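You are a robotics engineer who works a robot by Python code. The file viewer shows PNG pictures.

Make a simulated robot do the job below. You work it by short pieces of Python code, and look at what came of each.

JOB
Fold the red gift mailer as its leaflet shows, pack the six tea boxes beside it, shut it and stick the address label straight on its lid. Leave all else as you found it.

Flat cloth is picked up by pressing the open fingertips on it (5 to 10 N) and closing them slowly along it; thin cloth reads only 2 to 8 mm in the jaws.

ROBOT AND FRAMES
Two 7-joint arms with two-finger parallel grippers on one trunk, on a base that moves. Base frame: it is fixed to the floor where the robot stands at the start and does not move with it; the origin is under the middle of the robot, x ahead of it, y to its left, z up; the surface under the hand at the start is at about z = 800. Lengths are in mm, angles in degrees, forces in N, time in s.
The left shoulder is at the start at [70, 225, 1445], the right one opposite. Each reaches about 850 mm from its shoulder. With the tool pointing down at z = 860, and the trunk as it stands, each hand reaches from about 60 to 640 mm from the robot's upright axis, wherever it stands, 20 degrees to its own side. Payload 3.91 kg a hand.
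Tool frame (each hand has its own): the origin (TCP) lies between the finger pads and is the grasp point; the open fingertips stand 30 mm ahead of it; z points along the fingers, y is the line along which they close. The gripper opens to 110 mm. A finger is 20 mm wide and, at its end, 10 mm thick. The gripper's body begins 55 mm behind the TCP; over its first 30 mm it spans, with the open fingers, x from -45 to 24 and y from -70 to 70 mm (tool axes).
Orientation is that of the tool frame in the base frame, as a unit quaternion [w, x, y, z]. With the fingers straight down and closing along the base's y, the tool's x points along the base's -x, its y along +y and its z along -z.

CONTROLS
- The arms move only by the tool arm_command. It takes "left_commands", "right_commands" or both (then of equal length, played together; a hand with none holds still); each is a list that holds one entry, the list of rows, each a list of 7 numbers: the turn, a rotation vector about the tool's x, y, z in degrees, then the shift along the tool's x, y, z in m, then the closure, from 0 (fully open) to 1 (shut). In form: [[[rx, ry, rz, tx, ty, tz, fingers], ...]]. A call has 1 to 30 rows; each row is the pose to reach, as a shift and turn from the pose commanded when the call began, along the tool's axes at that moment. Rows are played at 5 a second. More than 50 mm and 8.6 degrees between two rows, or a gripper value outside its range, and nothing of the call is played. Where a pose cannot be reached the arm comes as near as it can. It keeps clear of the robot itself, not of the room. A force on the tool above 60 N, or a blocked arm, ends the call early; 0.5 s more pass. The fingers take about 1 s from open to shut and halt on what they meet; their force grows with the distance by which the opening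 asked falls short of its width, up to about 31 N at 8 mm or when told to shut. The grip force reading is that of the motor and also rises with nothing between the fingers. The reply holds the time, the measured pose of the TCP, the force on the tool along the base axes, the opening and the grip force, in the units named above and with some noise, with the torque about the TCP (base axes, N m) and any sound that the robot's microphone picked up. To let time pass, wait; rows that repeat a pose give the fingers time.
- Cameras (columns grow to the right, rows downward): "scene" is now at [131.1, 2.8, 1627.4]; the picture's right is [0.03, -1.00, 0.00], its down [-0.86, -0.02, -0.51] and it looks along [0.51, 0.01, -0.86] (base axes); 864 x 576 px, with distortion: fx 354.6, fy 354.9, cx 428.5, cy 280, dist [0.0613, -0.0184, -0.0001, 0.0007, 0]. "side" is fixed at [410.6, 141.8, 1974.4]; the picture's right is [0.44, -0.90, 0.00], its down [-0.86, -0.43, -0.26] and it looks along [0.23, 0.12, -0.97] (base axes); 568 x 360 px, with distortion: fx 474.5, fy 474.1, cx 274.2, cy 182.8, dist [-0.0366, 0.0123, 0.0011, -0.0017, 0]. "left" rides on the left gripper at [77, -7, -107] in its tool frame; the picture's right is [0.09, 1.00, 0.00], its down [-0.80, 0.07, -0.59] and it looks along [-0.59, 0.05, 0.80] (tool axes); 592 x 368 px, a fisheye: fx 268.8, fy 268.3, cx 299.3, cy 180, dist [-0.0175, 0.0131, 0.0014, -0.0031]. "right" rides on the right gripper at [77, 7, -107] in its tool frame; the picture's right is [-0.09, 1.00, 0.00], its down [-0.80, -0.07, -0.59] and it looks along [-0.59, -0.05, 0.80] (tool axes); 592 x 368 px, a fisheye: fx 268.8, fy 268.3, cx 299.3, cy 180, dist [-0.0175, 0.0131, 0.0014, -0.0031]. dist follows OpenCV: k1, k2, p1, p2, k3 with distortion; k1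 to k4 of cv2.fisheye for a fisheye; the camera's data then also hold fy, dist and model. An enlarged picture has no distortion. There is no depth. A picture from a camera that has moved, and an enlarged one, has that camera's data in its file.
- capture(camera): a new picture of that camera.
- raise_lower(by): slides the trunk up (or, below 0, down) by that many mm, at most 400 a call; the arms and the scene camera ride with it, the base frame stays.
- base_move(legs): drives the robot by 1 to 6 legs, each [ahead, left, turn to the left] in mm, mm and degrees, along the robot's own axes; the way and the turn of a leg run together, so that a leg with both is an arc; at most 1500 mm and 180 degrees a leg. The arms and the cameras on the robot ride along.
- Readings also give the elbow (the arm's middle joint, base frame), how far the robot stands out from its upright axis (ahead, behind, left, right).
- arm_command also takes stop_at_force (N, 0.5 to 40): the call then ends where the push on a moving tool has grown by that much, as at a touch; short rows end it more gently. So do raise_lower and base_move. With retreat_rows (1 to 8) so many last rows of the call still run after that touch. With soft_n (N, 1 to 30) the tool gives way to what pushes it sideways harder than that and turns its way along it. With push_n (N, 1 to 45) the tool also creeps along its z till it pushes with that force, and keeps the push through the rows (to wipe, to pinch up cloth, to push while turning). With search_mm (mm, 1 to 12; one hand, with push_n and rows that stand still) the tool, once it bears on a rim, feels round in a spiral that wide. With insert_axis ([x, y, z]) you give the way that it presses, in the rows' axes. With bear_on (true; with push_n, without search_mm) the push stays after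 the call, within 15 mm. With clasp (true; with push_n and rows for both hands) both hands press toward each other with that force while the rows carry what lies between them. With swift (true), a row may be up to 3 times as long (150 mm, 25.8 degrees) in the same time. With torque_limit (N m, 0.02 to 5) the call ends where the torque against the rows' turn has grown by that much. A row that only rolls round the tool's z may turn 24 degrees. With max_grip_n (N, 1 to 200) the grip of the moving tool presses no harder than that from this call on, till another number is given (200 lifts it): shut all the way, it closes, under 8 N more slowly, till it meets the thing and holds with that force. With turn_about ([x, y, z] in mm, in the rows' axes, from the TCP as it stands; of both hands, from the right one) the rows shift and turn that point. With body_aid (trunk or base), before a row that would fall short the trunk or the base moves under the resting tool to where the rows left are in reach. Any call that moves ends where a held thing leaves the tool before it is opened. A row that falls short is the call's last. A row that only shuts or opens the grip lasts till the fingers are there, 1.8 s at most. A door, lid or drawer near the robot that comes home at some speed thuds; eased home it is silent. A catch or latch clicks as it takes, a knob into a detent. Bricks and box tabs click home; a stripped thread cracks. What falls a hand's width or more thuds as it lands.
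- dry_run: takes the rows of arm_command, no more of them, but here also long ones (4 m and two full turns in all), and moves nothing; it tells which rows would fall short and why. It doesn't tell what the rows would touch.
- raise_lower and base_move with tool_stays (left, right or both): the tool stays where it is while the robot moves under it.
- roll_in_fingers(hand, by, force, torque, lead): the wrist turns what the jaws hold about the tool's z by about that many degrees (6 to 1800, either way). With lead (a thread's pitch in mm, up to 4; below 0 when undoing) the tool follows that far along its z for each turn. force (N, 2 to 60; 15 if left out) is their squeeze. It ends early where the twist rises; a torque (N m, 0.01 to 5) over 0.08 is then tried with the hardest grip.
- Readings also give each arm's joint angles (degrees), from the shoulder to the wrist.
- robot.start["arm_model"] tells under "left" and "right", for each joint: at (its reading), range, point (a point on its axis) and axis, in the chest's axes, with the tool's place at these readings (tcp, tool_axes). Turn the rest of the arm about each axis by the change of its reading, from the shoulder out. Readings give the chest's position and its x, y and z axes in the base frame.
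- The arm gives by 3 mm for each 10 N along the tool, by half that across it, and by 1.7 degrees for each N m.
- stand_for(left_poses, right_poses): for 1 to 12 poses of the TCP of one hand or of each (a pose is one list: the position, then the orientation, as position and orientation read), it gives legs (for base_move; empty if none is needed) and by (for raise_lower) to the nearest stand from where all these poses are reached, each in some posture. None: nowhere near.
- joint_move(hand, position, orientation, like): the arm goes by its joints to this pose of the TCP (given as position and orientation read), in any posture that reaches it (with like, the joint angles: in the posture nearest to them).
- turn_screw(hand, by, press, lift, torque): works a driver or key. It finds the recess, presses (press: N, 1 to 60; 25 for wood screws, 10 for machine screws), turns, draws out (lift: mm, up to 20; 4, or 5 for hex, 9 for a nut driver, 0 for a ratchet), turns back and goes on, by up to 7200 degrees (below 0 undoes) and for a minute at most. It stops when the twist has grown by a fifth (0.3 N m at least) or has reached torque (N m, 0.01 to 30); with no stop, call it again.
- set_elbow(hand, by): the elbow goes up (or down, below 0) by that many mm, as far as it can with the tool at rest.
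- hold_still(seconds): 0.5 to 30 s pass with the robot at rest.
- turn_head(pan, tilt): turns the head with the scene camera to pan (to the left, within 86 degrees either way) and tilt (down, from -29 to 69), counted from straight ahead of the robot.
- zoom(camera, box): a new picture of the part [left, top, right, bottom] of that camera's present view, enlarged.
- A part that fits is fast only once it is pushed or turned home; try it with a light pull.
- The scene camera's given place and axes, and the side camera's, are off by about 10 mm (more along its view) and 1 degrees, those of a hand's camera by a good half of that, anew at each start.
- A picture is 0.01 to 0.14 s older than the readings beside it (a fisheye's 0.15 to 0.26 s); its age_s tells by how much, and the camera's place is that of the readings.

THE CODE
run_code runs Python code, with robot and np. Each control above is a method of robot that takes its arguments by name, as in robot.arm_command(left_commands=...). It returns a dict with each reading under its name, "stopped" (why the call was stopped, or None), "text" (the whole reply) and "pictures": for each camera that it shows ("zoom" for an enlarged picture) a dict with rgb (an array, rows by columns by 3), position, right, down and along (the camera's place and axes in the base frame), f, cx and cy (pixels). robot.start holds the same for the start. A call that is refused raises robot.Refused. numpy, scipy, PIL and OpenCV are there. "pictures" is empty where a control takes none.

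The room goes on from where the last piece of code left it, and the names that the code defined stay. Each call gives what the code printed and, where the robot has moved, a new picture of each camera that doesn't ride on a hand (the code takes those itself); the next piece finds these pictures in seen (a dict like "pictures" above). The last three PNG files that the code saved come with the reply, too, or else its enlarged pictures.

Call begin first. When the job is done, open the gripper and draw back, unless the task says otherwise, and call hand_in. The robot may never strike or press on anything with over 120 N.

Request:
begin()

```text
The code runs in /workdir/runs/start0.
clock: 0.0
left_position: [457.3, 332.7, 1048.7]
left_orientation: [-0.001, -0.001, 1.0, 0.0]
left_ft_force: [-0.4, 0.0, -1.1]
left_wrist_torque: [-0.01, -0.03, 0.03]
left_finger_gap: 110.0
left_grip_force: 0.1
left_joint angles: [54.5, 60.0, -66.8, 92.3, -82.1, -17.2, 117.5]
left_elbow: [209.4, 473.2, 1354.7]
right_position: [411.7, -399.0, 1011.7]
right_orientation: [-0.001, 0.001, 1.0, 0.0]
right_ft_force: [1.5, -0.2, -0.1]
right_wrist_torque: [0.03, -0.04, -0.04]
right_finger_gap: 110.0
right_grip_force: 0.0
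right_joint angles: [-0.3, 3.6, 22.0, 101.1, 16.3, -102.6, -37.9]
right_elbow: [89.5, -251.2, 1145.0]
trunk travel left (down, up): [-940.0, 0.0]
robot x, y, heading: [-2.2, 1.1, 0.0]
stands out: [522.0, 265.0, 550.0, 470.0]
chest position: [4.8, 1.0, 1444.4]
chest axes: [[1.0, 0.0, -0.0033], [0.0, 1.0, -0.0005], [0.0033, 0.0005, 1.0]]
head pan, tilt: [1.5, 58.9]
at 0 s; pictures: scene, side
```

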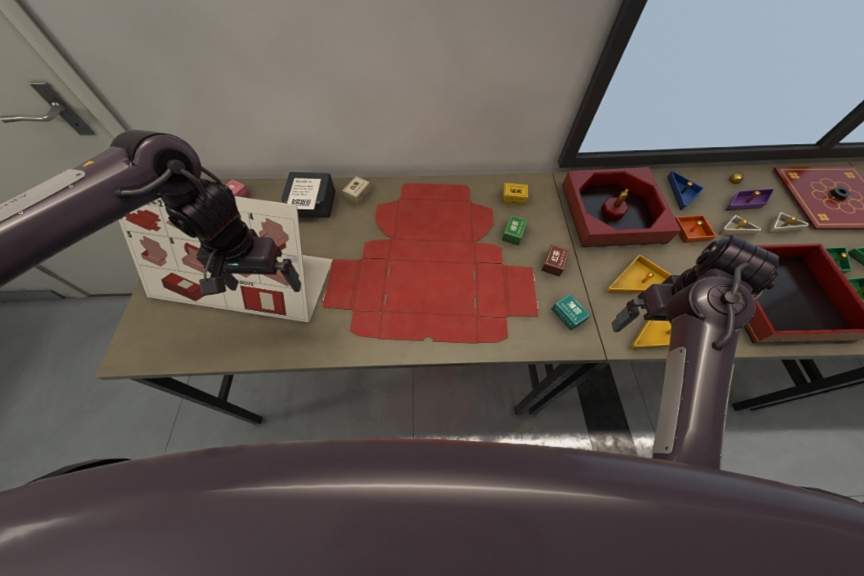

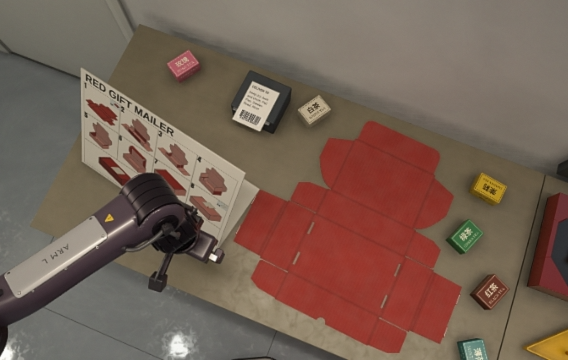

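```python
import numpy as np, cv2, json
from PIL import Image
print({k:(v if k not in('pictures','text') else None) for k,v in robot.start.items()})
def save(p,name):
    Image.fromarray(p['rgb']).save(name)
r=robot.zoom(camera='side',box=[70,60,260,250]); save(r['pictures']['zoom'],'a.png')
r=robot.zoom(camera='scene',box=[310,170,560,350]); save(r['pictures']['zoom'],'b.png')
print({k:v for k,v in r['pictures']['zoom'].items() if k!='rgb'}, r['pictures']['zoom']['rgb'].shape)
r=robot.zoom(camera='side',box=[220,100,480,360]); save(r['pictures']['zoom'],'c.png')
```

```text
{'stopped': None, 'text': None, 'clock': 0.0, 'left_position': [457.3, 332.7, 1048.7], 'left_orientation': [-0.001, -0.001, 1.0, 0.0], 'left_ft_force': [-0.4, 0.0, -1.1], 'left_wrist_torque': [-0.01, -0.03, 0.03], 'left_finger_gap': 110.0, 'left_grip_force': 0.1, 'left_joint angles': [54.5, 60.0, -66.8, 92.3, -82.1, -17.2, 117.5], 'left_elbow': [209.4, 473.2, 1354.7], 'right_position': [411.7, -399.0, 1011.7], 'right_orientation': [-0.001, 0.001, 1.0, 0.0], 'right_ft_force': [1.5, -0.2, -0.1], 'right_wrist_torque': [0.03, -0.04, -0.04], 'right_finger_gap': 110.0, 'right_grip_force': 0.0, 'right_joint angles': [-0.3, 3.6, 22.0, 101.1, 16.3, -102.6, -37.9], 'right_elbow': [89.5, -251.2, 1145.0], 'trunk travel left (down, up)': [-940.0, 0.0], 'robot x, y, heading': [-2.2, 1.1, 0.0], 'stands out': [522.0, 265.0, 550.0, 470.0], 'chest position': [4.8, 1.0, 1444.4], 'chest axes': [[1.0, 0.0, -0.0033], [0.0, 1.0, -0.0005], [0.0033, 0.0005, 1.0]], 'head pan, tilt': [1.5, 58.9], 'pictures': None, 'arm_model': {'left': {'at': [54.54, 60.03, -66.84, 92.26, -82.07, -17.22, 117.5], 'range': [[-66.0, 170.0], [-23.0, 147.0], [-147.0, 147.0], [2.0, 144.0], [-84.0, 84.0], [-115.0, 115.0], [-172.0, 172.0]], 'point':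 [[65.2, 154.2, 0.5], [65.2, 224.2, 0.5], [101.9, 302.2, -25.4], [205.1, 475.0, -88.7], [459.2, 351.4, -130.9], [449.4, 331.7, -202.6], [449.6, 331.8, -257.6]], 'axis': [[0.0, -1.0, -0.0005], [0.5775, -0.0004, 0.8164], [-0.4079, -0.8664, 0.288], [-0.2527, -0.196, -0.9475], [-0.4422, -0.8476, 0.2933], [-0.8872, 0.4613, -0.0044], [-0.0052, -0.0005, 1.0]], 'slides': [False, False, False, False, False, False, False], 'tcp': [450.3, 331.8, -392.6], 'tool_axes': [[-1.0, -0.0005, -0.0052], [-0.0005, 1.0, 0.0005], [0.0052, 0.0005, -1.0]]}, 'right': {'at': [-0.27, 3.63, 22.01, 101.14, 16.27, -102.62, -37.92], 'range': [[-66.0, 170.0], [-23.0, 147.0], [-147.0, 147.0], [2.0, 144.0], [-84.0, 84.0], [-115.0, 115.0], [-172.0, 172.0]], 'point': [[65.2, -155.8, 0.3], [65.2, -225.8, 0.3], [65.1, -231.4, -89.5], [83.3, -252.1, -298.7], [346.2, -355.9, -257.0], [403.9, -400.9, -240.3], [404.2, -400.8, -295.3]], 'axis': [[0.0, -1.0, -0.0005], [-1.0, 0.0, 0.0014], [-0.0014, -0.0628, -0.998], [-0.3746, -0.9253, 0.0587], [0.1778, -0.1339, -0.9749], [-0.6145, -0.7889, -0.0037], [0.0055, 0.0004, -1.0]], 'slides': [False, False, False, False, False, False, False], 'tcp': [404.9, -400.8, -430.3], 'tool_axes': [[-1.0, 0.0, -0.0055], [0.0, 1.0, 0.0004], [0.0055, 0.0004, -1.0]]}}}
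{'position': array([ 131.1,    2.8, 1627.4]), 'right': array([ 2.560e-02, -9.997e-01,  4.000e-04]), 'down': array([-0.8573, -0.0221, -0.5143]), 'along': array([ 0.5142,  0.0128, -0.8576]), 'f': 1140.6, 'cx': 411.7, 'cy': 351.4, 'age_s': 0.123} (576, 864, 3)
at 0 s; pictures: a.png, b.png, c.png
```

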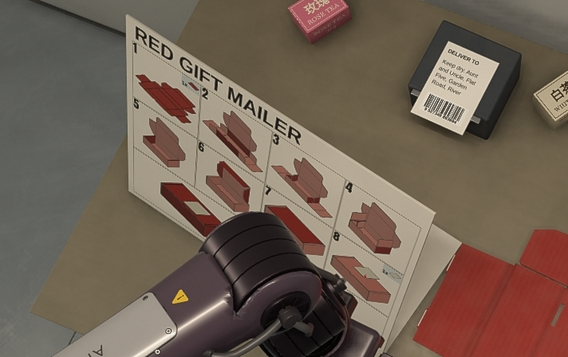

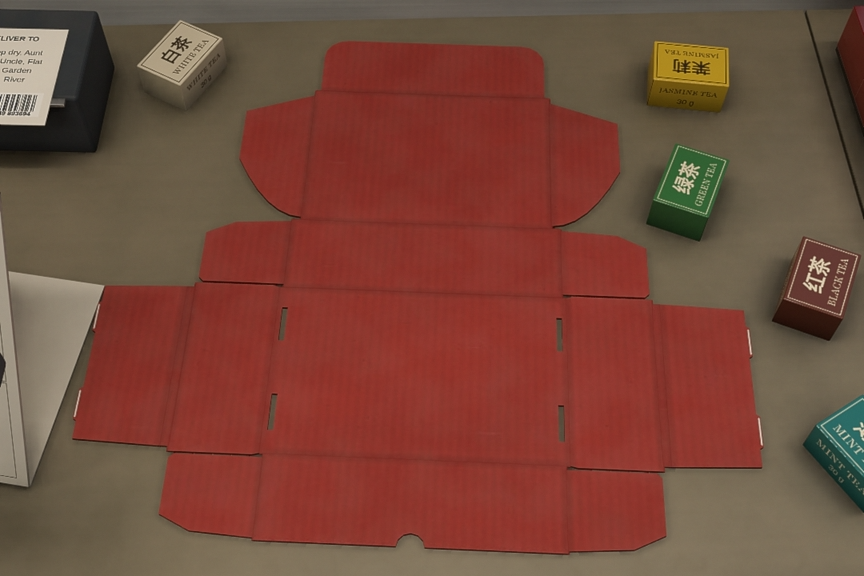

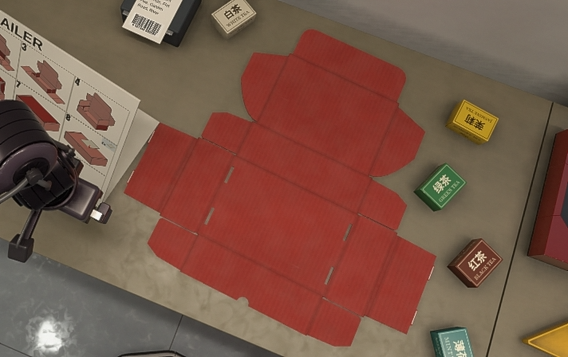

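```python
from scipy.spatial.transform import Rotation as Rot, Slerp
S={'last':robot.start}
def q2R(q): return Rot.from_quat([q[1],q[2],q[3],q[0]]).as_matrix()
def R2q(R):
    q=Rot.from_matrix(R).as_quat(); return [float(q[3]),float(q[0]),float(q[1]),float(q[2])]
def upd(r):
    if 'left_position' in r: S['last']=r
    return r
def pose(h):
    r=S['last']; return np.array(r[h+'_position'],float), q2R(r[h+'_orientation'])
r=robot.capture(camera='left'); save(r['pictures']['left'],'a.png')
print(r.keys()); print({k:v for k,v in r['pictures']['left'].items() if k!='rgb'})
r=robot.capture(camera='right'); save(r['pictures']['right'],'b.png')
print({k:v for k,v in r['pictures']['right'].items() if k!='rgb'})
r=robot.capture(camera='scene'); print({k:v for k,v in r['pictures']['scene'].items() if k!='rgb'})
print(r['text'])
```

```text
dict_keys(['stopped', 'text', 'taken', 'pictures'])
{'position': array([ 381.2,  324.9, 1156. ]), 'right': array([-8.93e-02,  9.96e-01, -8.00e-04]), 'down': array([0.8027, 0.0724, 0.592 ]), 'along': array([ 0.5896,  0.0522, -0.806 ]), 'f': 268.8, 'cx': 299.3, 'cy': 180.0, 'fy': 268.3, 'dist': array([-0.0175,  0.0131,  0.0014, -0.0031]), 'model': 'fisheye', 'age_s': 0.228}
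{'position': array([ 334.4, -392.7, 1118.4]), 'right': array([ 8.700e-02,  9.962e-01, -7.000e-04]), 'down': array([ 0.8015, -0.0696,  0.5939]), 'along': array([ 0.5917, -0.0523, -0.8044]), 'f': 268.8, 'cx': 299.3, 'cy': 180.0, 'fy': 268.3, 'dist': array([-0.0175,  0.0131,  0.0014, -0.0031]), 'model': 'fisheye', 'age_s': 0.222}
{'position': array([ 131.1,    2.8, 1627.4]), 'right': array([ 2.560e-02, -9.997e-01,  4.000e-04]), 'down': array([-0.8573, -0.0221, -0.5143]), 'along': array([ 0.5142,  0.0128, -0.8576]), 'f': 354.6, 'cx': 428.5, 'cy': 280.0, 'fy': 354.9, 'dist': array([ 0.0613, -0.0184, -0.0001,  0.0007,  0.    ]), 'model': 'radial', 'age_s': 0.123}
taken
at 0 s; pictures: a.png, b.png
```

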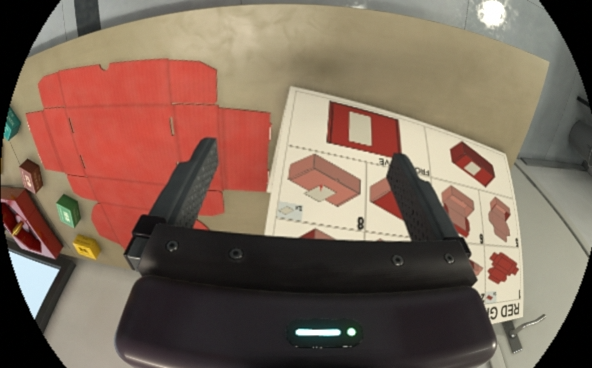

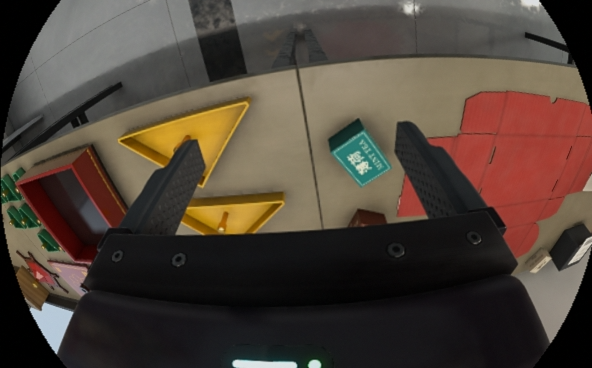

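```python
CMD={h:pose(h) for h in('left','right')}
GR={'left':0.0,'right':0.0}
def sync(h=None):
    for k in ([h] if h else ['left','right']): CMD[k]=pose(k)
def interp(p0,R0,p1,R1,n):
    rv=Rot.from_matrix(R0.T@R1).as_rotvec()
    return [(p0+(p1-p0)*(i/n), R0@Rot.from_rotvec(rv*i/n).as_matrix()) for i in range(1,n+1)]
def nsteps(p0,R0,p1,R1,step,ang):
    a=np.degrees(np.linalg.norm(Rot.from_matrix(R0.T@R1).as_rotvec()))
    return max(1,int(np.ceil(max(np.linalg.norm(p1-p0)/step,a/ang)-1e-6)))
def rows_for(h,poses,g):
    p0,R0=CMD[h]; rows=[]
    for i,(p,R) in enumerate(poses):
        rv=np.degrees(Rot.from_matrix(R0.T@R).as_rotvec()); t=R0.T@(p-p0)/1000
        gi=g[i] if isinstance(g,(list,tuple,np.ndarray)) else g
        rows.append([*map(float,rv),*map(float,t),float(gi)])
    return rows
def brief(r,hs=('left','right')):
    s='t=%.1f'%r['clock']
    for h in hs:
        s+=' | %s p=%s F=%s gap=%s gf=%s'%(h[0].upper(),r[h+'_position'],r[h+'_ft_force'],r[h+'_finger_gap'],r[h+'_grip_force'])
    if r['stopped']: s+=' STOP:'+str(r['stopped'])
    for l in r['text'].split('\n'):
        if any(w in l.lower() for w in('sound','heard','click','short','thud','micro')): s+='\n   >> '+l
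    print(s)
def play(paths,grips=None,quiet=False,**kw):
    # paths: {hand:[(p,R),...]} absolute poses
    grips=grips or {}
    n=max(len(v) for v in paths.values())
    paths={h:list(v)+[v[-1]]*(n-len(v)) for h,v in paths.items()}
    gs={}
    for h in paths:
        g=grips.get(h,GR[h])
        if isinstance(g,(list,tuple,np.ndarray)): g=list(g)+[g[-1]]*(n-len(g))
        else: g=[g]*n
        gs[h]=g
    r=None
    for i in range(0,n,30):
        a={h+'_commands':[rows_for(h,paths[h][i:i+30],gs[h][i:i+30])] for h in paths}
        r=upd(robot.arm_command(**a,**kw))
        for h in paths:
            CMD[h]=paths[h][i:i+30][-1]; GR[h]=gs[h][i:i+30][-1]
            pm,Rm=pose(h)
            da=np.degrees(np.linalg.norm(Rot.from_matrix(Rm.T@CMD[h][1]).as_rotvec()))
            if r['stopped'] or np.linalg.norm(pm-CMD[h][0])>12 or da>6 or 'push_n' in kw or 'soft_n' in kw:
                if not r['stopped'] and not('push_n' in kw or 'soft_n' in kw): print('  off',h,np.round(pm-CMD[h][0],1),round(da,1))
                sync(h)
        if r['stopped']: break
    if not quiet or r['stopped']: brief(r,tuple(paths))
    return r
def way(h,wps,step=40,ang=8,start=None):
    p0,R0=start or CMD[h]; out=[]
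    for w in wps:
        if isinstance(w,tuple): p1,R1=np.array(w[0],float),w[1]
        else: p1,R1=np.array(w,float),R0
        out+=interp(p0,R0,p1,R1,nsteps(p0,R0,p1,R1,step,ang)); p0,R0=p1,R1
    return out
def go(h,*wps,g=None,step=40,ang=8,**kw):
    return play({h:way(h,wps,step,ang)},{h:g} if g is not None else None,**kw)
def grip(h,g,n=1,**kw):
    return play({h:[CMD[h]]*n},{h:g},**kw)
def gap2g(mm): return 1-mm/110
RD=np.diag([-1.,1,-1])
def Rz(a): return Rot.from_euler('z',a,degrees=True).as_matrix()
def Ry(a): return Rot.from_euler('y',a,degrees=True).as_matrix()
def Rx(a): return Rot.from_euler('x',a,degrees=True).as_matrix()
r=go('left',([260,330,1080],RD))
print(r['text'])
r=robot.zoom(camera='side',box=[70,60,260,260]); save(r['pictures']['zoom'],'a.png')
r=robot.zoom(camera='scene',box=[110,180,330,330]); save(r['pictures']['zoom'],'b.png')
r=robot.capture(camera='left'); save(r['pictures']['left'],'c.png')
```

```text
t=1.5 | L p=[258.8, 328.7, 1079.8] F=[-0.1, 0.6, 0.0] gap=110.0 gf=0.0
clock: 1.5
left_position: [258.8, 328.7, 1079.8]
left_orientation: [0.0, -0.001, 1.0, 0.0]
left_ft_force: [-0.1, 0.6, 0.0]
left_wrist_torque: [-0.01, -0.01, 0.02]
left_finger_gap: 110.0
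left_grip_force: 0.0
left_joint angles: [47.1, 93.2, -74.5, 135.8, -68.6, -17.7, 129.6]
left_elbow: [77.8, 526.3, 1447.8]
right_position: [411.7, -399.7, 1012.7]
right_orientation: [-0.001, 0.001, 1.0, -0.001]
right_ft_force: [-0.1, -0.2, -0.5]
right_wrist_torque: [0.01, -0.04, 0.01]
right_finger_gap: 110.0
right_grip_force: 0.1
right_joint angles: [0.0, 3.8, 21.8, 100.8, 16.3, -102.7, -37.7]
right_elbow: [91.1, -253.0, 1144.5]
left joints allow a turn about the tool's z of: [300.0, -40.0]
trunk travel left (down, up): [-940.0, 0.0]
robot x, y, heading: [-2.3, 1.1, 0.0]
stands out: [463.0, 265.0, 595.0, 470.0]
chest position: [1.6, 1.8, 1445.7]
chest axes: [[1.0, -0.0001, -0.0011], [0.0001, 1.0, -0.0005], [0.0011, 0.0005, 1.0]]
head pan, tilt: [1.5, 58.9]
at 2 s; pictures: scene, side, a.png, b.png, c.png
```

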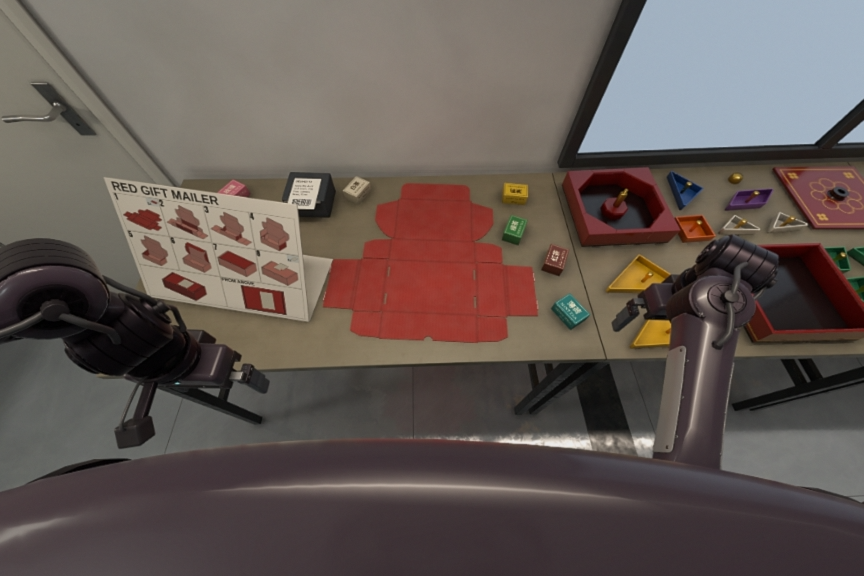

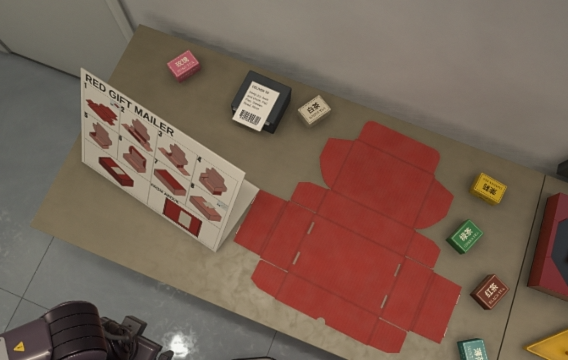

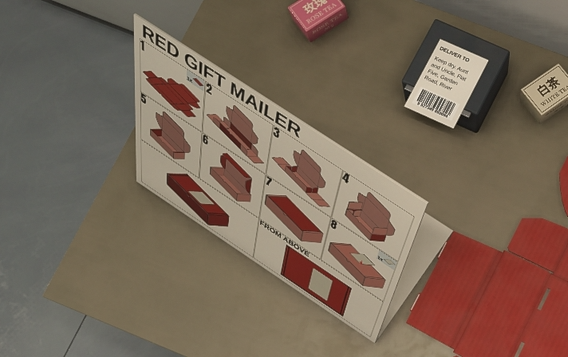

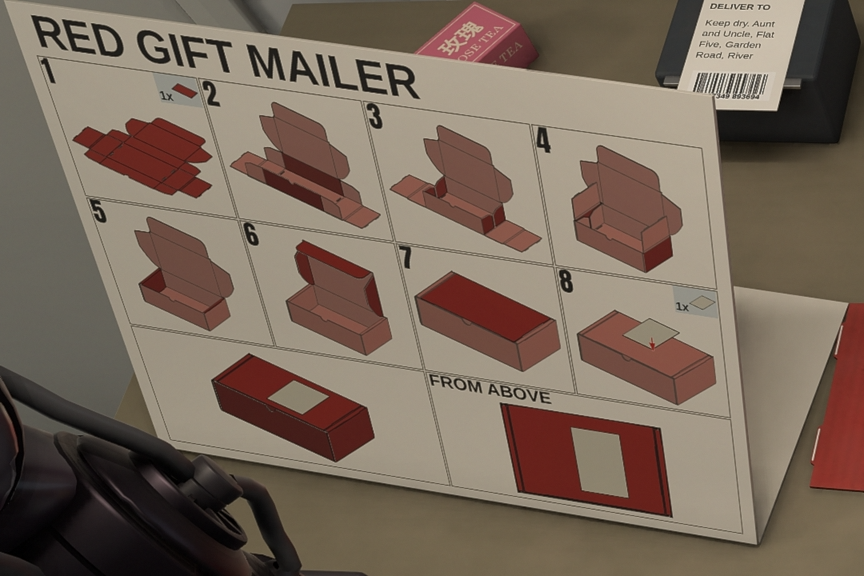

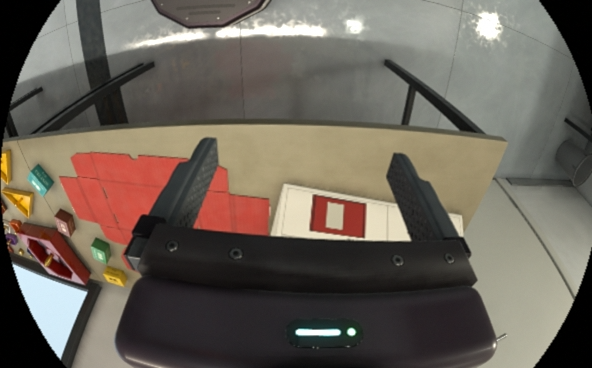

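```python
r=robot.zoom(camera='scene',box=[160,198,250,250]); save(r['pictures']['zoom'],'a.png')
r=robot.zoom(camera='scene',box=[215,205,305,295]); save(r['pictures']['zoom'],'b.png')
r=robot.zoom(camera='scene',box=[125,228,225,305]); save(r['pictures']['zoom'],'c.png')
```

```text
at 2 s; pictures: a.png, b.png, c.png
```

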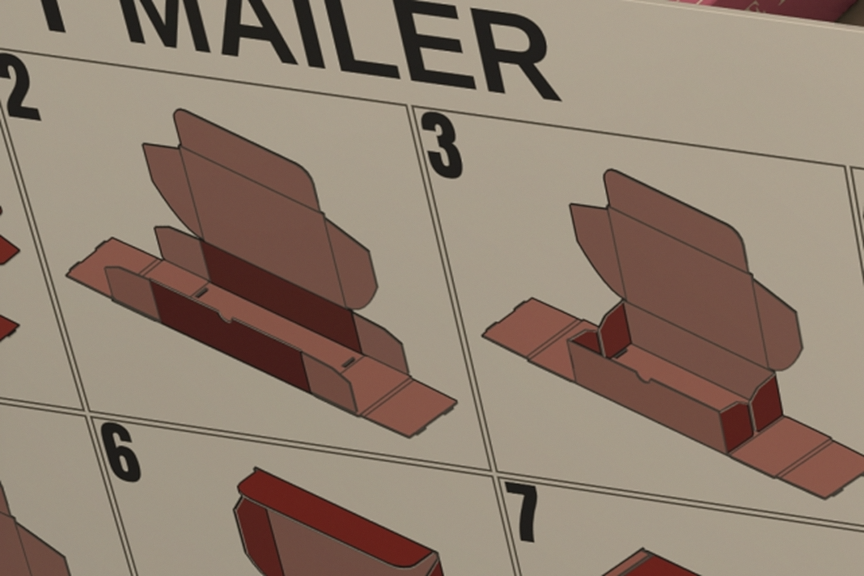

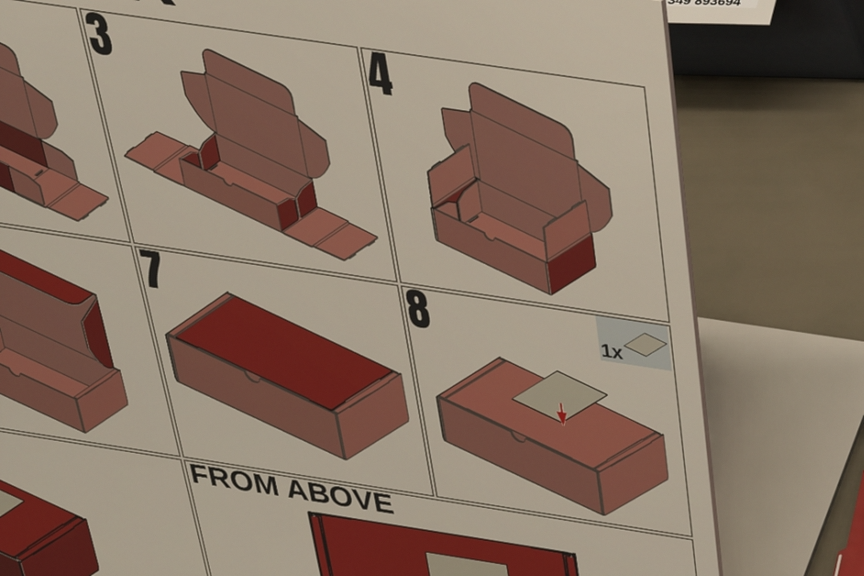

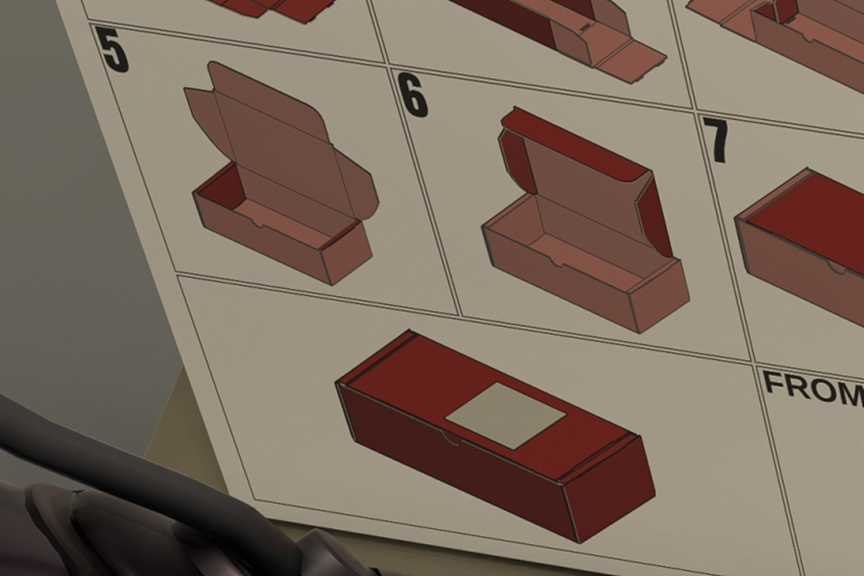

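```python
CORR={}  # camera corrections: name -> (dp in camera axes, rotvec in camera axes)
def cam(p,name=None):
    R=np.array([p['right'],p['down'],p['along']],float).T
    U,_,Vt=np.linalg.svd(R); R=U@Vt
    c=np.array(p['position'],float)
    name=name or p.get('name')
    if name in CORR:
        dp,rv=CORR[name]; c=c+R@dp; R=R@Rot.from_rotvec(rv).as_matrix()
    return c,R
def proj(p,P,name=None):
    c,R=cam(p,name); X=(np.atleast_2d(P)-c)@R
    fx=p['f']; fy=p.get('fy',fx); d=p.get('dist'); m=p.get('model')
    if m=='fisheye':
        r=np.hypot(X[:,0],X[:,1]); th=np.arctan2(r,X[:,2])
        td=th*(1+d[0]*th**2+d[1]*th**4+d[2]*th**6+d[3]*th**8)
        x=X[:,0]/np.maximum(r,1e-9)*td; y=X[:,1]/np.maximum(r,1e-9)*td
    else:
        x=X[:,0]/X[:,2]; y=X[:,1]/X[:,2]
        if d is not None:
            r2=x*x+y*y; k=1+d[0]*r2+d[1]*r2**2+d[4]*r2**3
            x,y=x*k+2*d[2]*x*y+d[3]*(r2+2*x*x), y*k+d[2]*(r2+2*y*y)+2*d[3]*x*y
    return np.stack([fx*x+p['cx'],fy*y+p['cy']],1)
def ray(p,uv,name=None):
    c,R=cam(p,name); uv=np.atleast_2d(np.array(uv,float))
    fx=p['f']; fy=p.get('fy',fx); d=p.get('dist'); m=p.get('model')
    x=(uv[:,0]-p['cx'])/fx; y=(uv[:,1]-p['cy'])/fy
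    if m=='fisheye':
        td=np.hypot(x,y); th=td.copy()
        for _ in range(20): th=td/(1+d[0]*th**2+d[1]*th**4+d[2]*th**6+d[3]*th**8)
        s=np.sin(th)/np.maximum(td,1e-9); D=np.stack([x*s,y*s,np.cos(th)],1)
    else:
        if d is not None:
            K=np.eye(3); q=cv2.undistortPoints(np.stack([x,y],1)[:,None,:],K,np.array(d,float))[:,0]; x,y=q[:,0],q[:,1]
        D=np.stack([x,y,np.ones_like(x)],1); D/=np.linalg.norm(D,axis=1)[:,None]
    return c,D@R.T
def onz(p,uv,z,name=None):
    c,D=ray(p,uv,name); return c+D*((z-c[2])/D[:,2])[:,None]
def cap(n):
    p=robot.capture(camera=n)['pictures'][n]; p['name']=n; return p
def zoom(n,box):
    p=robot.zoom(camera=n,box=[int(v) for v in box])['pictures']['zoom']; p['name']=n; return p
def ortho(p,x0,x1,y0,y1,z,s=2.0,grid=50):
    # top-down: up = +x, left = +y
    xs=x1-np.arange(int((x1-x0)*s))/s; ys=y1-np.arange(int((y1-y0)*s))/s
    Y,X=np.meshgrid(ys,xs); uv=proj(p,np.stack([X.ravel(),Y.ravel(),np.full(X.size,z)],1)).astype(np.float32)
    im=cv2.remap(p['rgb'],uv[:,0].reshape(X.shape),uv[:,1].reshape(X.shape),cv2.INTER_CUBIC)
    if grid:
        ov=im.copy()
        for x in range(int(np.ceil(x0/grid))*grid,int(x1)+1,grid):
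            v=int(round((x1-x)*s)); cv2.line(ov,(0,v),(im.shape[1],v),(255,255,255),1)
        for y in range(int(np.ceil(y0/grid))*grid,int(y1)+1,grid):
            u=int(round((y1-y)*s)); cv2.line(ov,(u,0),(u,im.shape[0]),(255,255,255),1)
        im=cv2.addWeighted(ov,0.3,im,0.7,0)
        for x in range(int(np.ceil(x0/grid))*grid,int(x1)+1,grid): cv2.putText(im,str(x),(2,int((x1-x)*s)-2),0,0.4,(255,255,0),1)
        for y in range(int(np.ceil(y0/grid))*grid,int(y1)+1,grid): cv2.putText(im,str(y),(int((y1-y)*s)+2,12),0,0.4,(0,255,255),1)
    return im
def sv(im,name): Image.fromarray(im).save(name)
Z0s=zoom('scene',[270,160,610,370]); Z0d=zoom('side',[200,60,560,360])
FULL0=cap('scene'); FULL0d=cap('side')
sv(ortho(Z0s,380,940,-380,380,802,1.6),'a.png'); sv(ortho(Z0d,380,940,-380,380,802,1.6),'b.png')
sv(ortho(FULL0,300,1000,-700,750,800,0.9,100),'c.png')
```

```text
at 2 s; pictures: a.png, b.png, c.png
```

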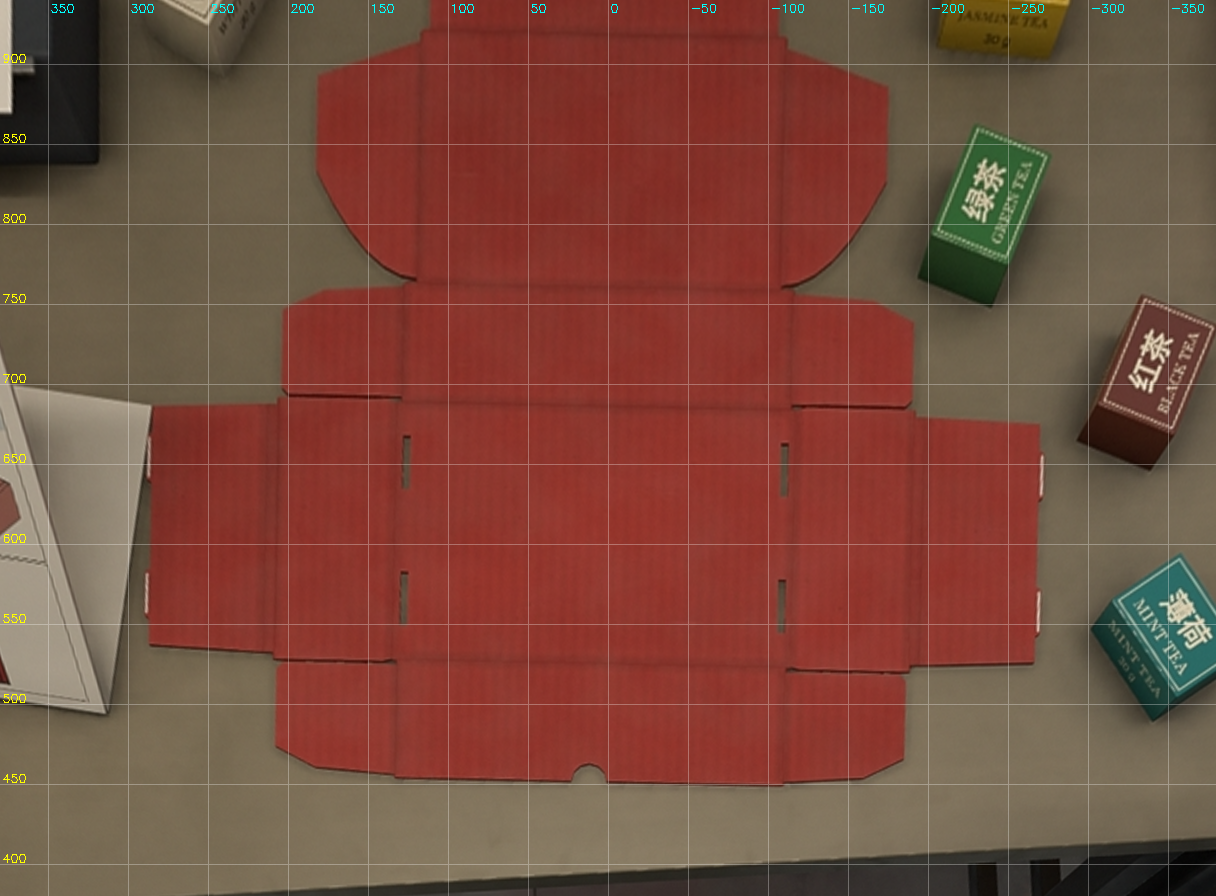

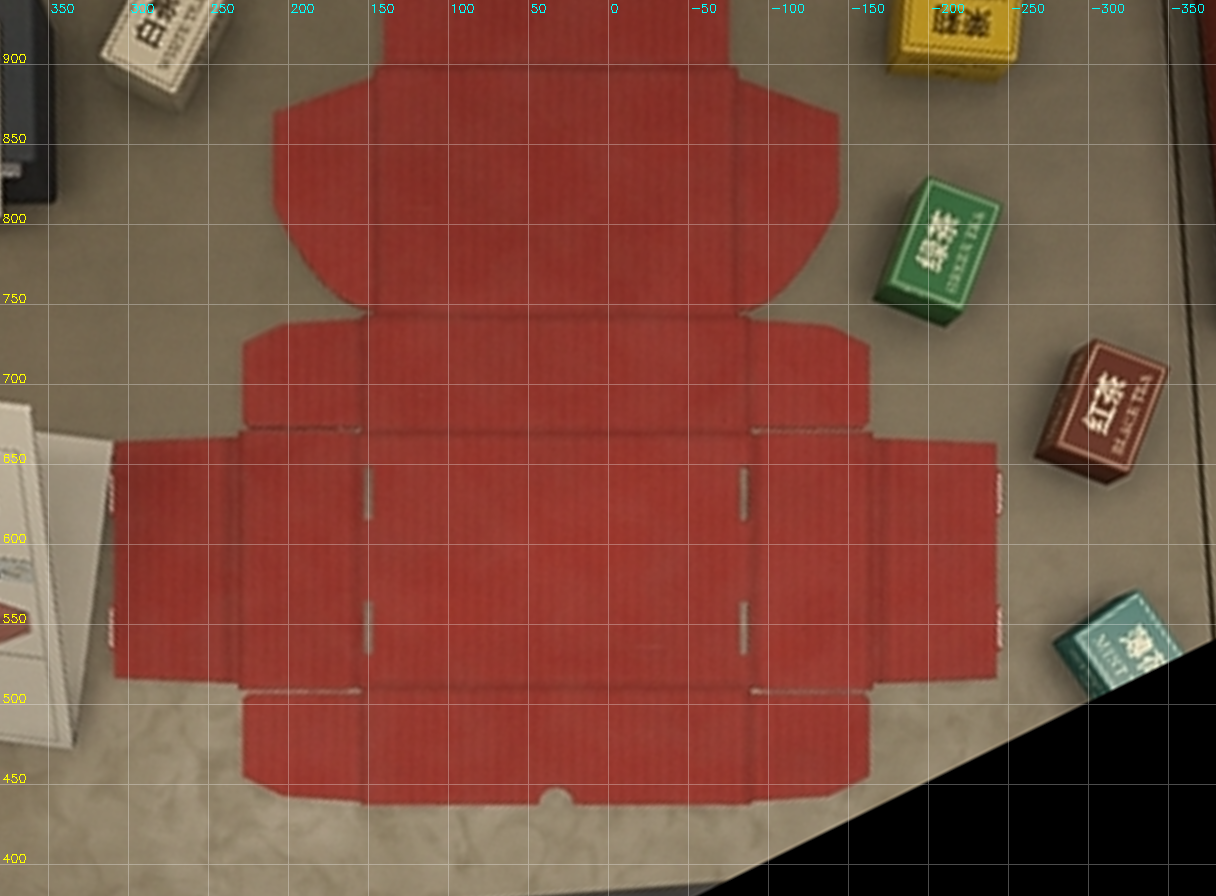

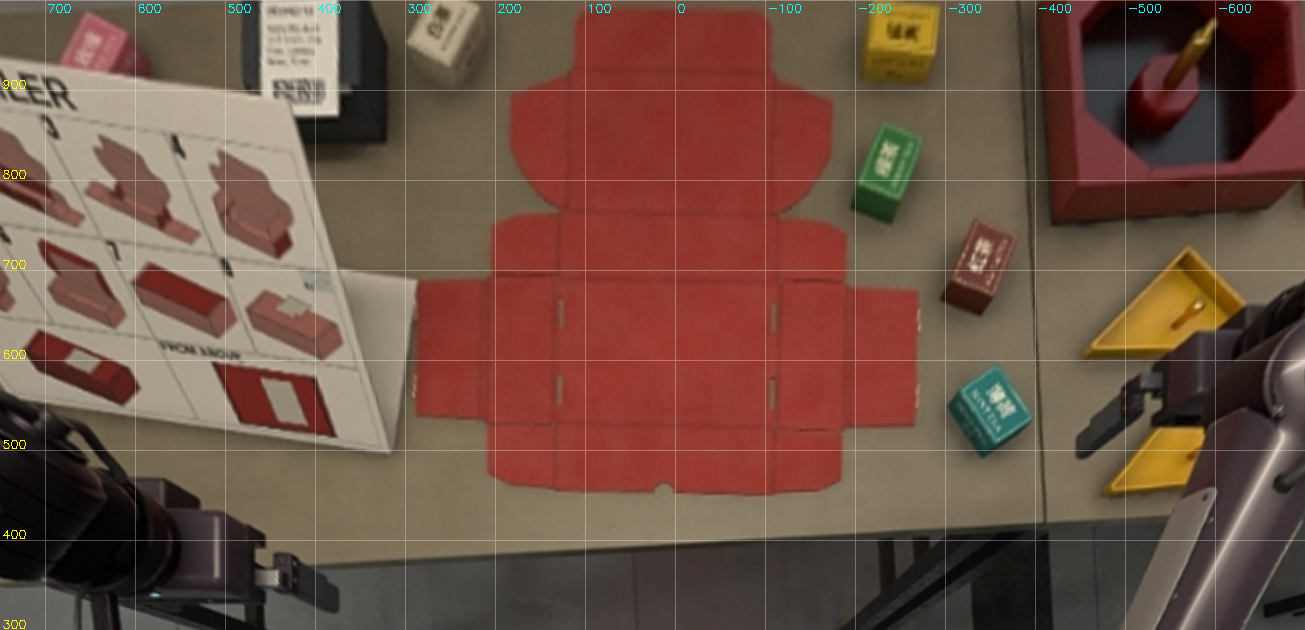

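```python
CAL=[]
def shot(h,keep=True):
    robot.hold_still(seconds=0.5)
    p=cap(h); 
    return p
# tilt so that camera looks down: tool pitched forward
def Rtool(yaw=0,pitch=0,roll=0):
    # pitch>0: fingers point forward (+x) ; roll>0: fingers point to +y ; then yaw about z
    return Rz(yaw)@Rx(roll)@Ry(-pitch)@RD
print(Rtool(0,30)[:,2],Rtool(0,0,30)[:,2])
r=go('right',([500,-250,1030],RD),([620,-30,980],Rtool(0,10)))
p=shot('right'); CAL.append(p); save(p,'a.png')
sv(ortho(p,380,1000,-380,380,802,1.4),'b.png')
```

```text
[ 0.5        0.        -0.8660254] [ 0.         0.5       -0.8660254]
  off right [-180.8 -321.    38.8] 10.1
t=3.6 | R p=[439.2, -351.0, 1018.8] F=[0.2, 0.2, 0.8] gap=110.0 gf=0.0
   >> right hand out of reach, approached as far as the arm can: row 2 (row 2: the arm would meet the robot's body; short by 12.0 mm and 0.0 degrees)
at 4 s; pictures: scene, side, a.png, b.png
```

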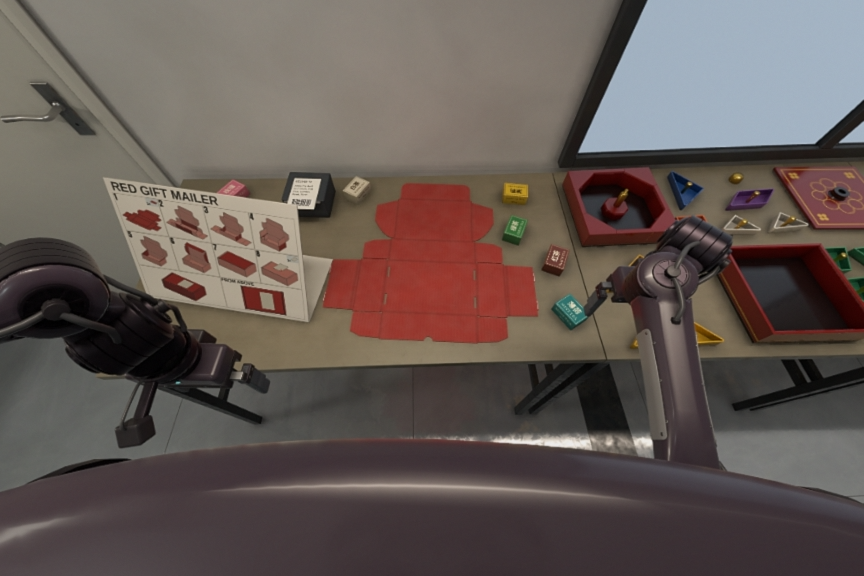

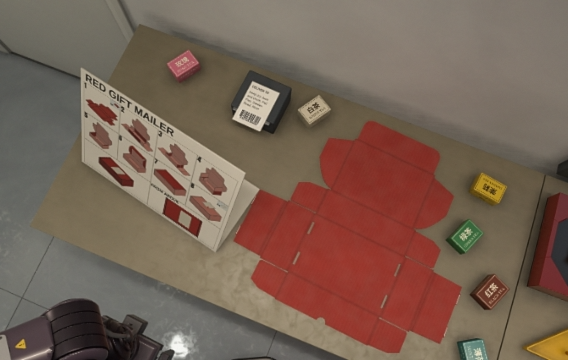

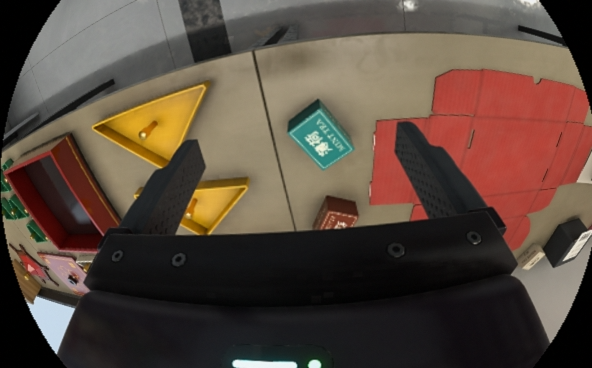

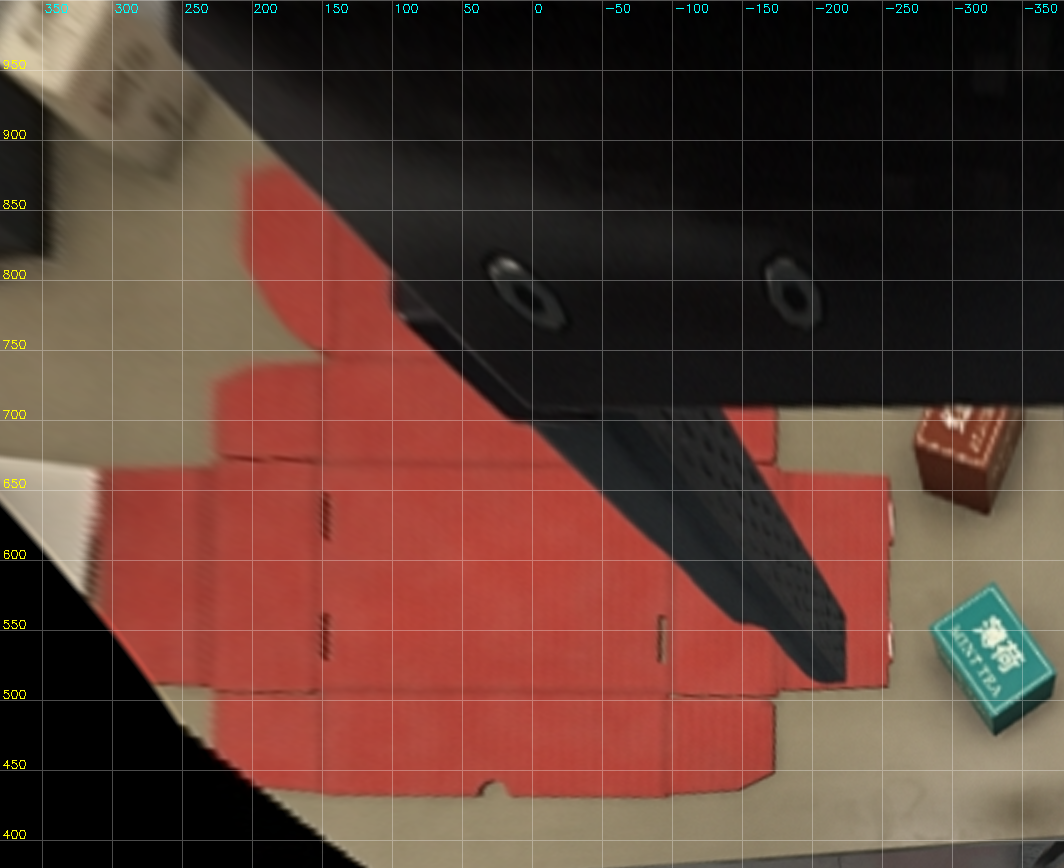

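```python
from scipy.optimize import least_squares
AM=robot.start['arm_model']
def chest():
    r=S['last']; A=np.array(r['chest axes'],float).T; U,_,Vt=np.linalg.svd(A); return np.array(r['chest position'],float),U@Vt
def rodr(a,t):
    K=np.array([[0,-a[2],a[1]],[a[2],0,-a[0]],[-a[1],a[0],0]]); return np.eye(3)+np.sin(t)*K+(1-np.cos(t))*K@K
AMN={h:dict(at=np.array(AM[h]['at']),pt=np.array(AM[h]['point']),ax=np.array(AM[h]['axis'])/np.linalg.norm(AM[h]['axis'],axis=1)[:,None],tcp=np.array(AM[h]['tcp']),R=np.array(AM[h]['tool_axes']).T,rg=np.array(AM[h]['range'])) for h in AM}
def fk(h,q,ch=None,full=False):
    m=AMN[h]; c,A=ch or chest(); R=A.copy(); t=c.copy(); pts=[];axs=[]
    for i in range(7):
        pts.append(R@m['pt'][i]+t); axs.append(R@m['ax'][i])
        Ri=rodr(m['ax'][i],np.radians(q[i]-m['at'][i])); t=t+R@(m['pt'][i]-Ri@m['pt'][i]); R=R@Ri
    if full: return R@m['tcp']+t,R@m['R'],np.array(pts),np.array(axs)
    return R@m['tcp']+t,R@m['R']
def ik(h,p,R,q0,ch=None,w=0.002,margin=3,it=60):
    m=AMN[h]; lo=m['rg'][:,0]+margin; hi=m['rg'][:,1]-margin; q=np.clip(np.array(q0,float),lo,hi); p=np.array(p,float)
    ch=ch or chest()
    for k in range(it):
        P,Q,pts,axs=fk(h,q,ch,True)
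        e=np.r_[p-P,Rot.from_matrix(R@Q.T).as_rotvec()*300]
        if np.linalg.norm(e)<0.3: break
        J=np.vstack([np.cross(axs,P-pts).T,axs.T*300])
        act=np.ones(7,bool)
        for _ in range(3):
            Ja=J*act; dq=np.degrees(Ja.T@np.linalg.solve(Ja@Ja.T+100*np.eye(6),e))
            bad=((q<=lo+1e-6)&(dq<0))|((q>=hi-1e-6)&(dq>0))
            if not (bad&act).any(): break
            act&=~bad
        s=min(1,20/max(np.abs(dq).max(),1e-9)); q=np.clip(q+dq*s,lo,hi)
    P,Q=fk(h,q,ch)
    return q,np.linalg.norm(np.r_[p-P,Rot.from_matrix(R@Q.T).as_rotvec()*300])
def iks(h,p,R,n=25,ch=None,seed=0):
    rng=np.random.default_rng(seed); m=AMN[h]; out=[]
    for i in range(n):
        q,e=ik(h,p,R,rng.uniform(m['rg'][:,0],m['rg'][:,1])*0.8,ch)
        if e<1:
            mg=np.min(np.minimum(q-m['rg'][:,0],m['rg'][:,1]-q)); out.append((mg,q,fk(h,q,ch,True)[2][3]))
    return sorted(out,key=lambda a:-a[0])
def joints(h): return np.array(S['last'][h+'_joint angles'])
for h in('left','right'): print(fk(h,joints(h))[0],pose(h)[0])
np.set_printoptions(precision=1,suppress=True,linewidth=150)
for mg,q,e in iks('right',[520,-100,1000],RD)[:10]: print(round(mg),q,e)
print()
for mg,q,e in iks('right',[560,-100,840],RD)[:10]: print(round(mg),q,e)
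```

```text
[ 257.31209657  330.42871415 1080.38578006] [ 261.2  330.1 1079.4]
[ 435.97440191 -349.84396204 1019.84522857] [ 439.2 -351.  1018.8]
23 [  85.6   15.5 -120.8   72.1  -58.2    5.3  149.3] [ 361.4 -287.4 1412.5]
21 [  87.4   14.5 -124.1   72.8  -55.8    7.3  151.3] [ 363.1 -282.9 1420.7]
17 [ 20.6  -3.7 -25.4  75.4  45.1 -97.9 -19.8] [ 191.7 -196.4 1171.7]
17 [ 21.5  -3.8 -26.4  74.2  50.5 -98.1 -24.2] [ 195.8 -195.3 1173.7]
17 [  77.3   18.6 -105.9   69.3  -67.2   -4.3  141.4] [ 351.5 -301.7 1376.3]
17 [ 18.1  -6.5  -6.4  77.6 -32.8 -97.6  40.7] [ 180.9 -187.9 1168.1]
16 [  76.8   18.8 -104.9   69.1  -67.8   -5.   141. ] [ 350.8 -302.3 1373.9]
5 [ 63.2  19.7 -80.3  64.9 -78.8 -22.6 130.8] [ 329.  -306.5 1318. ]
5 [ 62.9  19.7 -79.6  64.8 -79.1 -23.1 130.6] [ 328.4 -306.5 1316.6]
3 [ 27.9  -6.1 -30.3  64.2  80.6 -99.1 -50.8] [ 224.  -182.  1190.6]

13 [ 43.4  -5.3 -24.6  14.9 -23.  -54.8  40.8] [ 287.3 -188.2 1241.1]
10 [ 38.6 -12.6  -2.   20.   16.5 -58.5  -4.6] [ 267.7 -157.8 1229. ]
10 [ 38.8 -12.7  -1.9  19.7  16.6 -58.4  -4.7] [ 268.3 -157.6 1229.6]
9 [ 42.2 -14.3   4.5  14.1  23.6 -54.2 -13.2] [ 279.8 -151.6 1242.8]
6 [ 45.7 -14.5   8.7   8.2  26.1 -50.5 -16.4] [ 291.7 -151.9 1255.9]
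5 [ 46.2 -14.5   9.4   7.4  26.5 -49.9 -17. ] [ 293.4 -152.1 1257.8]
4 [ 48.4  -6.9 -28.7   5.7 -26.3 -49.1  45. ] [ 303.1 -178.4 1261.5]
3 [ 47.5 -14.3  10.    5.2  26.3 -48.9 -16.7] [ 297.6 -153.4 1262.5]
3 [ 47.5 -14.2   9.7   5.1  26.  -49.  -16.3] [ 297.6 -153.5 1262.5]
at 4 s; pictures: none, as the robot has not moved
```

```python
def tri(obs):
    A=np.zeros((3,3));b=np.zeros(3);rs=[]
    for p,uv in obs:
        c,D=ray(p,uv); d=D[0]; M=np.eye(3)-np.outer(d,d); A+=M;b+=M@c; rs.append((M,c))
    X=np.linalg.solve(A,b); return X,np.array([np.linalg.norm(M@(X-c)) for M,c in rs])
for nm,a,b in [('top right',(298,205),(246,173)),('top left',(104,178),(81,68)),('bot right',(308,322),(216,251)),('base back right',(333,259),(260,189)),('notch',(428,338),(321,317))]:
    print(nm,*tri([(FULL0,a),(FULL0d,b)]))
ch=chest()
for dz in(0,-150,-250):
  for dx in (100,):
    c=(ch[0]+[dx,0,dz],ch[1])
    for h,y in(('right',-80),('left',100)):
        o=iks(h,[580,y,835],RD,ch=c,n=20)
        print(dz,dx,h); 
        for mg,q,e in o[:4]: print('   ',round(mg),q,e)
```

```text
top right [ 627.   296.  1076.9] [13.4 13.4]
top left [ 679.4  707.5 1083.2] [16.2 16.2]
bot right [479.9 319.7 820.9] [12.4 12.4]
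base back right [664.7 290.4 826.3] [15. 15.]
notch [450.4  23.9 810.8] [12.5 12.5]
0 100 right
    30 [ 34.    7.5 -50.3  43.6 -51.  -49.9  86.4] [ 347.7 -247.7 1204.1]
    29 [  57.7    5.5 -110.4   43.4  -51.3   -6.6  131.5] [ 419.8 -234.2 1279. ]
    20 [ 16.1  -3.1 -20.5  54.6  -8.5 -70.5  28.6] [ 270.3 -201.  1162.7]
    19 [  64.     2.3 -128.4   46.7  -44.1    4.3  145.5] [ 434.  -220.1 1302.5]
0 100 left
    32 [ 33.2   9.8 -49.3  45.6 -51.8 -49.8  85.8] [ 343.5  262.2 1202.4]
    32 [  58.5    8.5 -111.3   46.3  -50.4   -6.3  131.6] [ 421.   252.1 1282.3]
    22 [ 15.3  -1.3 -19.1  56.2 -11.5 -70.8  29.6] [ 266.8  212.6 1160.7]
    21 [  63.9    5.6 -126.3   48.8  -44.4    2.6  142.9] [ 433.8  239.5 1302.5]
-150 100 right
    20 [  81.2   17.1 -116.1   78.3  -60.3   -2.6  152.5] [ 456.6 -294.9 1241.9]
    18 [ 10.2  -4.7 -14.9  85.3 -15.9 -96.6  31.3] [ 241.2 -194.5 1004.5]
    17 [  74.7   19.4 -105.5   76.6  -66.6   -9.3  147.2] [ 447.1 -305.6 1213.9]
    17 [ 16.5  -2.5 -32.6  78.9  57.7 -98.  -25.4] [ 270.9 -200.  1013. ]
-150 100 left
    19 [  84.2   18.6 -120.9   80.7  -56.9   -0.3  153.5] [ 456.7  305.4 1255.7]
    18 [  75.3   22.2 -106.4   78.4  -65.9   -9.   146.2] [ 443.6  321.8 1217.4]
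    18 [  9.4  -4.4 -11.5  86.4 -20.3 -97.   32.2] [ 237.8  198.8 1003.3]
    17 [ 15.3  -1.  -30.4  81.1  55.1 -98.4 -25.1] [ 265.   210.7 1010.2]
-250 100 right
    12 [  89.6   22.5 -107.6   89.   -72.2   -0.   156.6] [ 453.8 -321.  1187.2]
    9 [  99.4   18.5 -121.6   91.4  -61.2    8.3  162.5] [ 457.  -303.  1232.2]
    9 [  87.1   23.1 -104.1   88.4  -74.7   -2.2  155.3] [ 452.3 -323.7 1176. ]
    9 [  99.9   18.2 -122.4   91.5  -60.5    8.7  162.9] [ 457.  -301.7 1234.7]
-250 100 left
    12 [  89.5   25.5 -107.5   90.5  -72.3   -0.5  154.9] [ 448.2  338.2 1186.7]
    11 [  99.8   21.4 -122.1   92.9  -61.1    7.7  160.9] [ 452.4  319.9 1233. ]
    10 [  87.6   26.  -104.8   90.   -74.2   -2.2  154. ] [ 447.   340.3 1178.1]
    8 [ 104.4   18.5 -129.    94.1  -55.    11.4  164.3] [ 452.7  306.8 1255. ]
at 4 s; pictures: none, as the robot has not moved
```

```python
def jm(h,p,R,like=None):
    a=dict(hand=h,position=[float(v) for v in p],orientation=R2q(R))
    if like is not None: a['like']=[float(v) for v in like]
    r=upd(robot.joint_move(**a)); CMD[h]=(np.array(p,float),R)
    if np.linalg.norm(pose(h)[0]-CMD[h][0])>5: sync(h); print('jm off')
    brief(r,(h,)); print('   q',joints(h),'elbow',r[h+'_elbow']); return r
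def drive(*legs,**kw):
    r=upd(robot.base_move(legs=[[float(v) for v in l] for l in legs],**kw)); sync(); brief(r); print(r['robot x, y, heading']); return r
def lift(by,**kw):
    r=upd(robot.raise_lower(by=by,**kw)); sync(); brief(r); print(r['chest position']); return r
jm('right',[450,-220,1030],RD,[70,30,-100,85,-70,-10,140])
go('left',([400,150,1050],RD)); print(joints('left'),S['last']['left_elbow'])
drive([100,0,0])
```

```text
t=8.9 | R p=[450.4, -220.0, 1029.4] F=[-0.3, 0.0, -0.6] gap=110.0 gf=0.1
   q [ 72.2  47.9 -94.7  96.8 -73.2 -13.6 137.1] elbow [273.6, -436.1, 1376.5]
t=10.7 | L p=[398.5, 151.0, 1049.7] F=[1.0, 0.7, -0.7] gap=110.0 gf=0.0
[  78.2   41.6 -101.7  109.2  -74.2  -14.7  156.4] [301.2, 410.4, 1394.3]
t=12.7 | L p=[498.6, 150.0, 1049.9] F=[-0.3, -0.3, -1.0] gap=110.0 gf=0.0 | R p=[550.5, -221.0, 1028.8] F=[-0.2, -0.3, -0.1] gap=110.0 gf=0.0
[99.3, 1.0, -0.2]
at 13 s; pictures: scene, side
```

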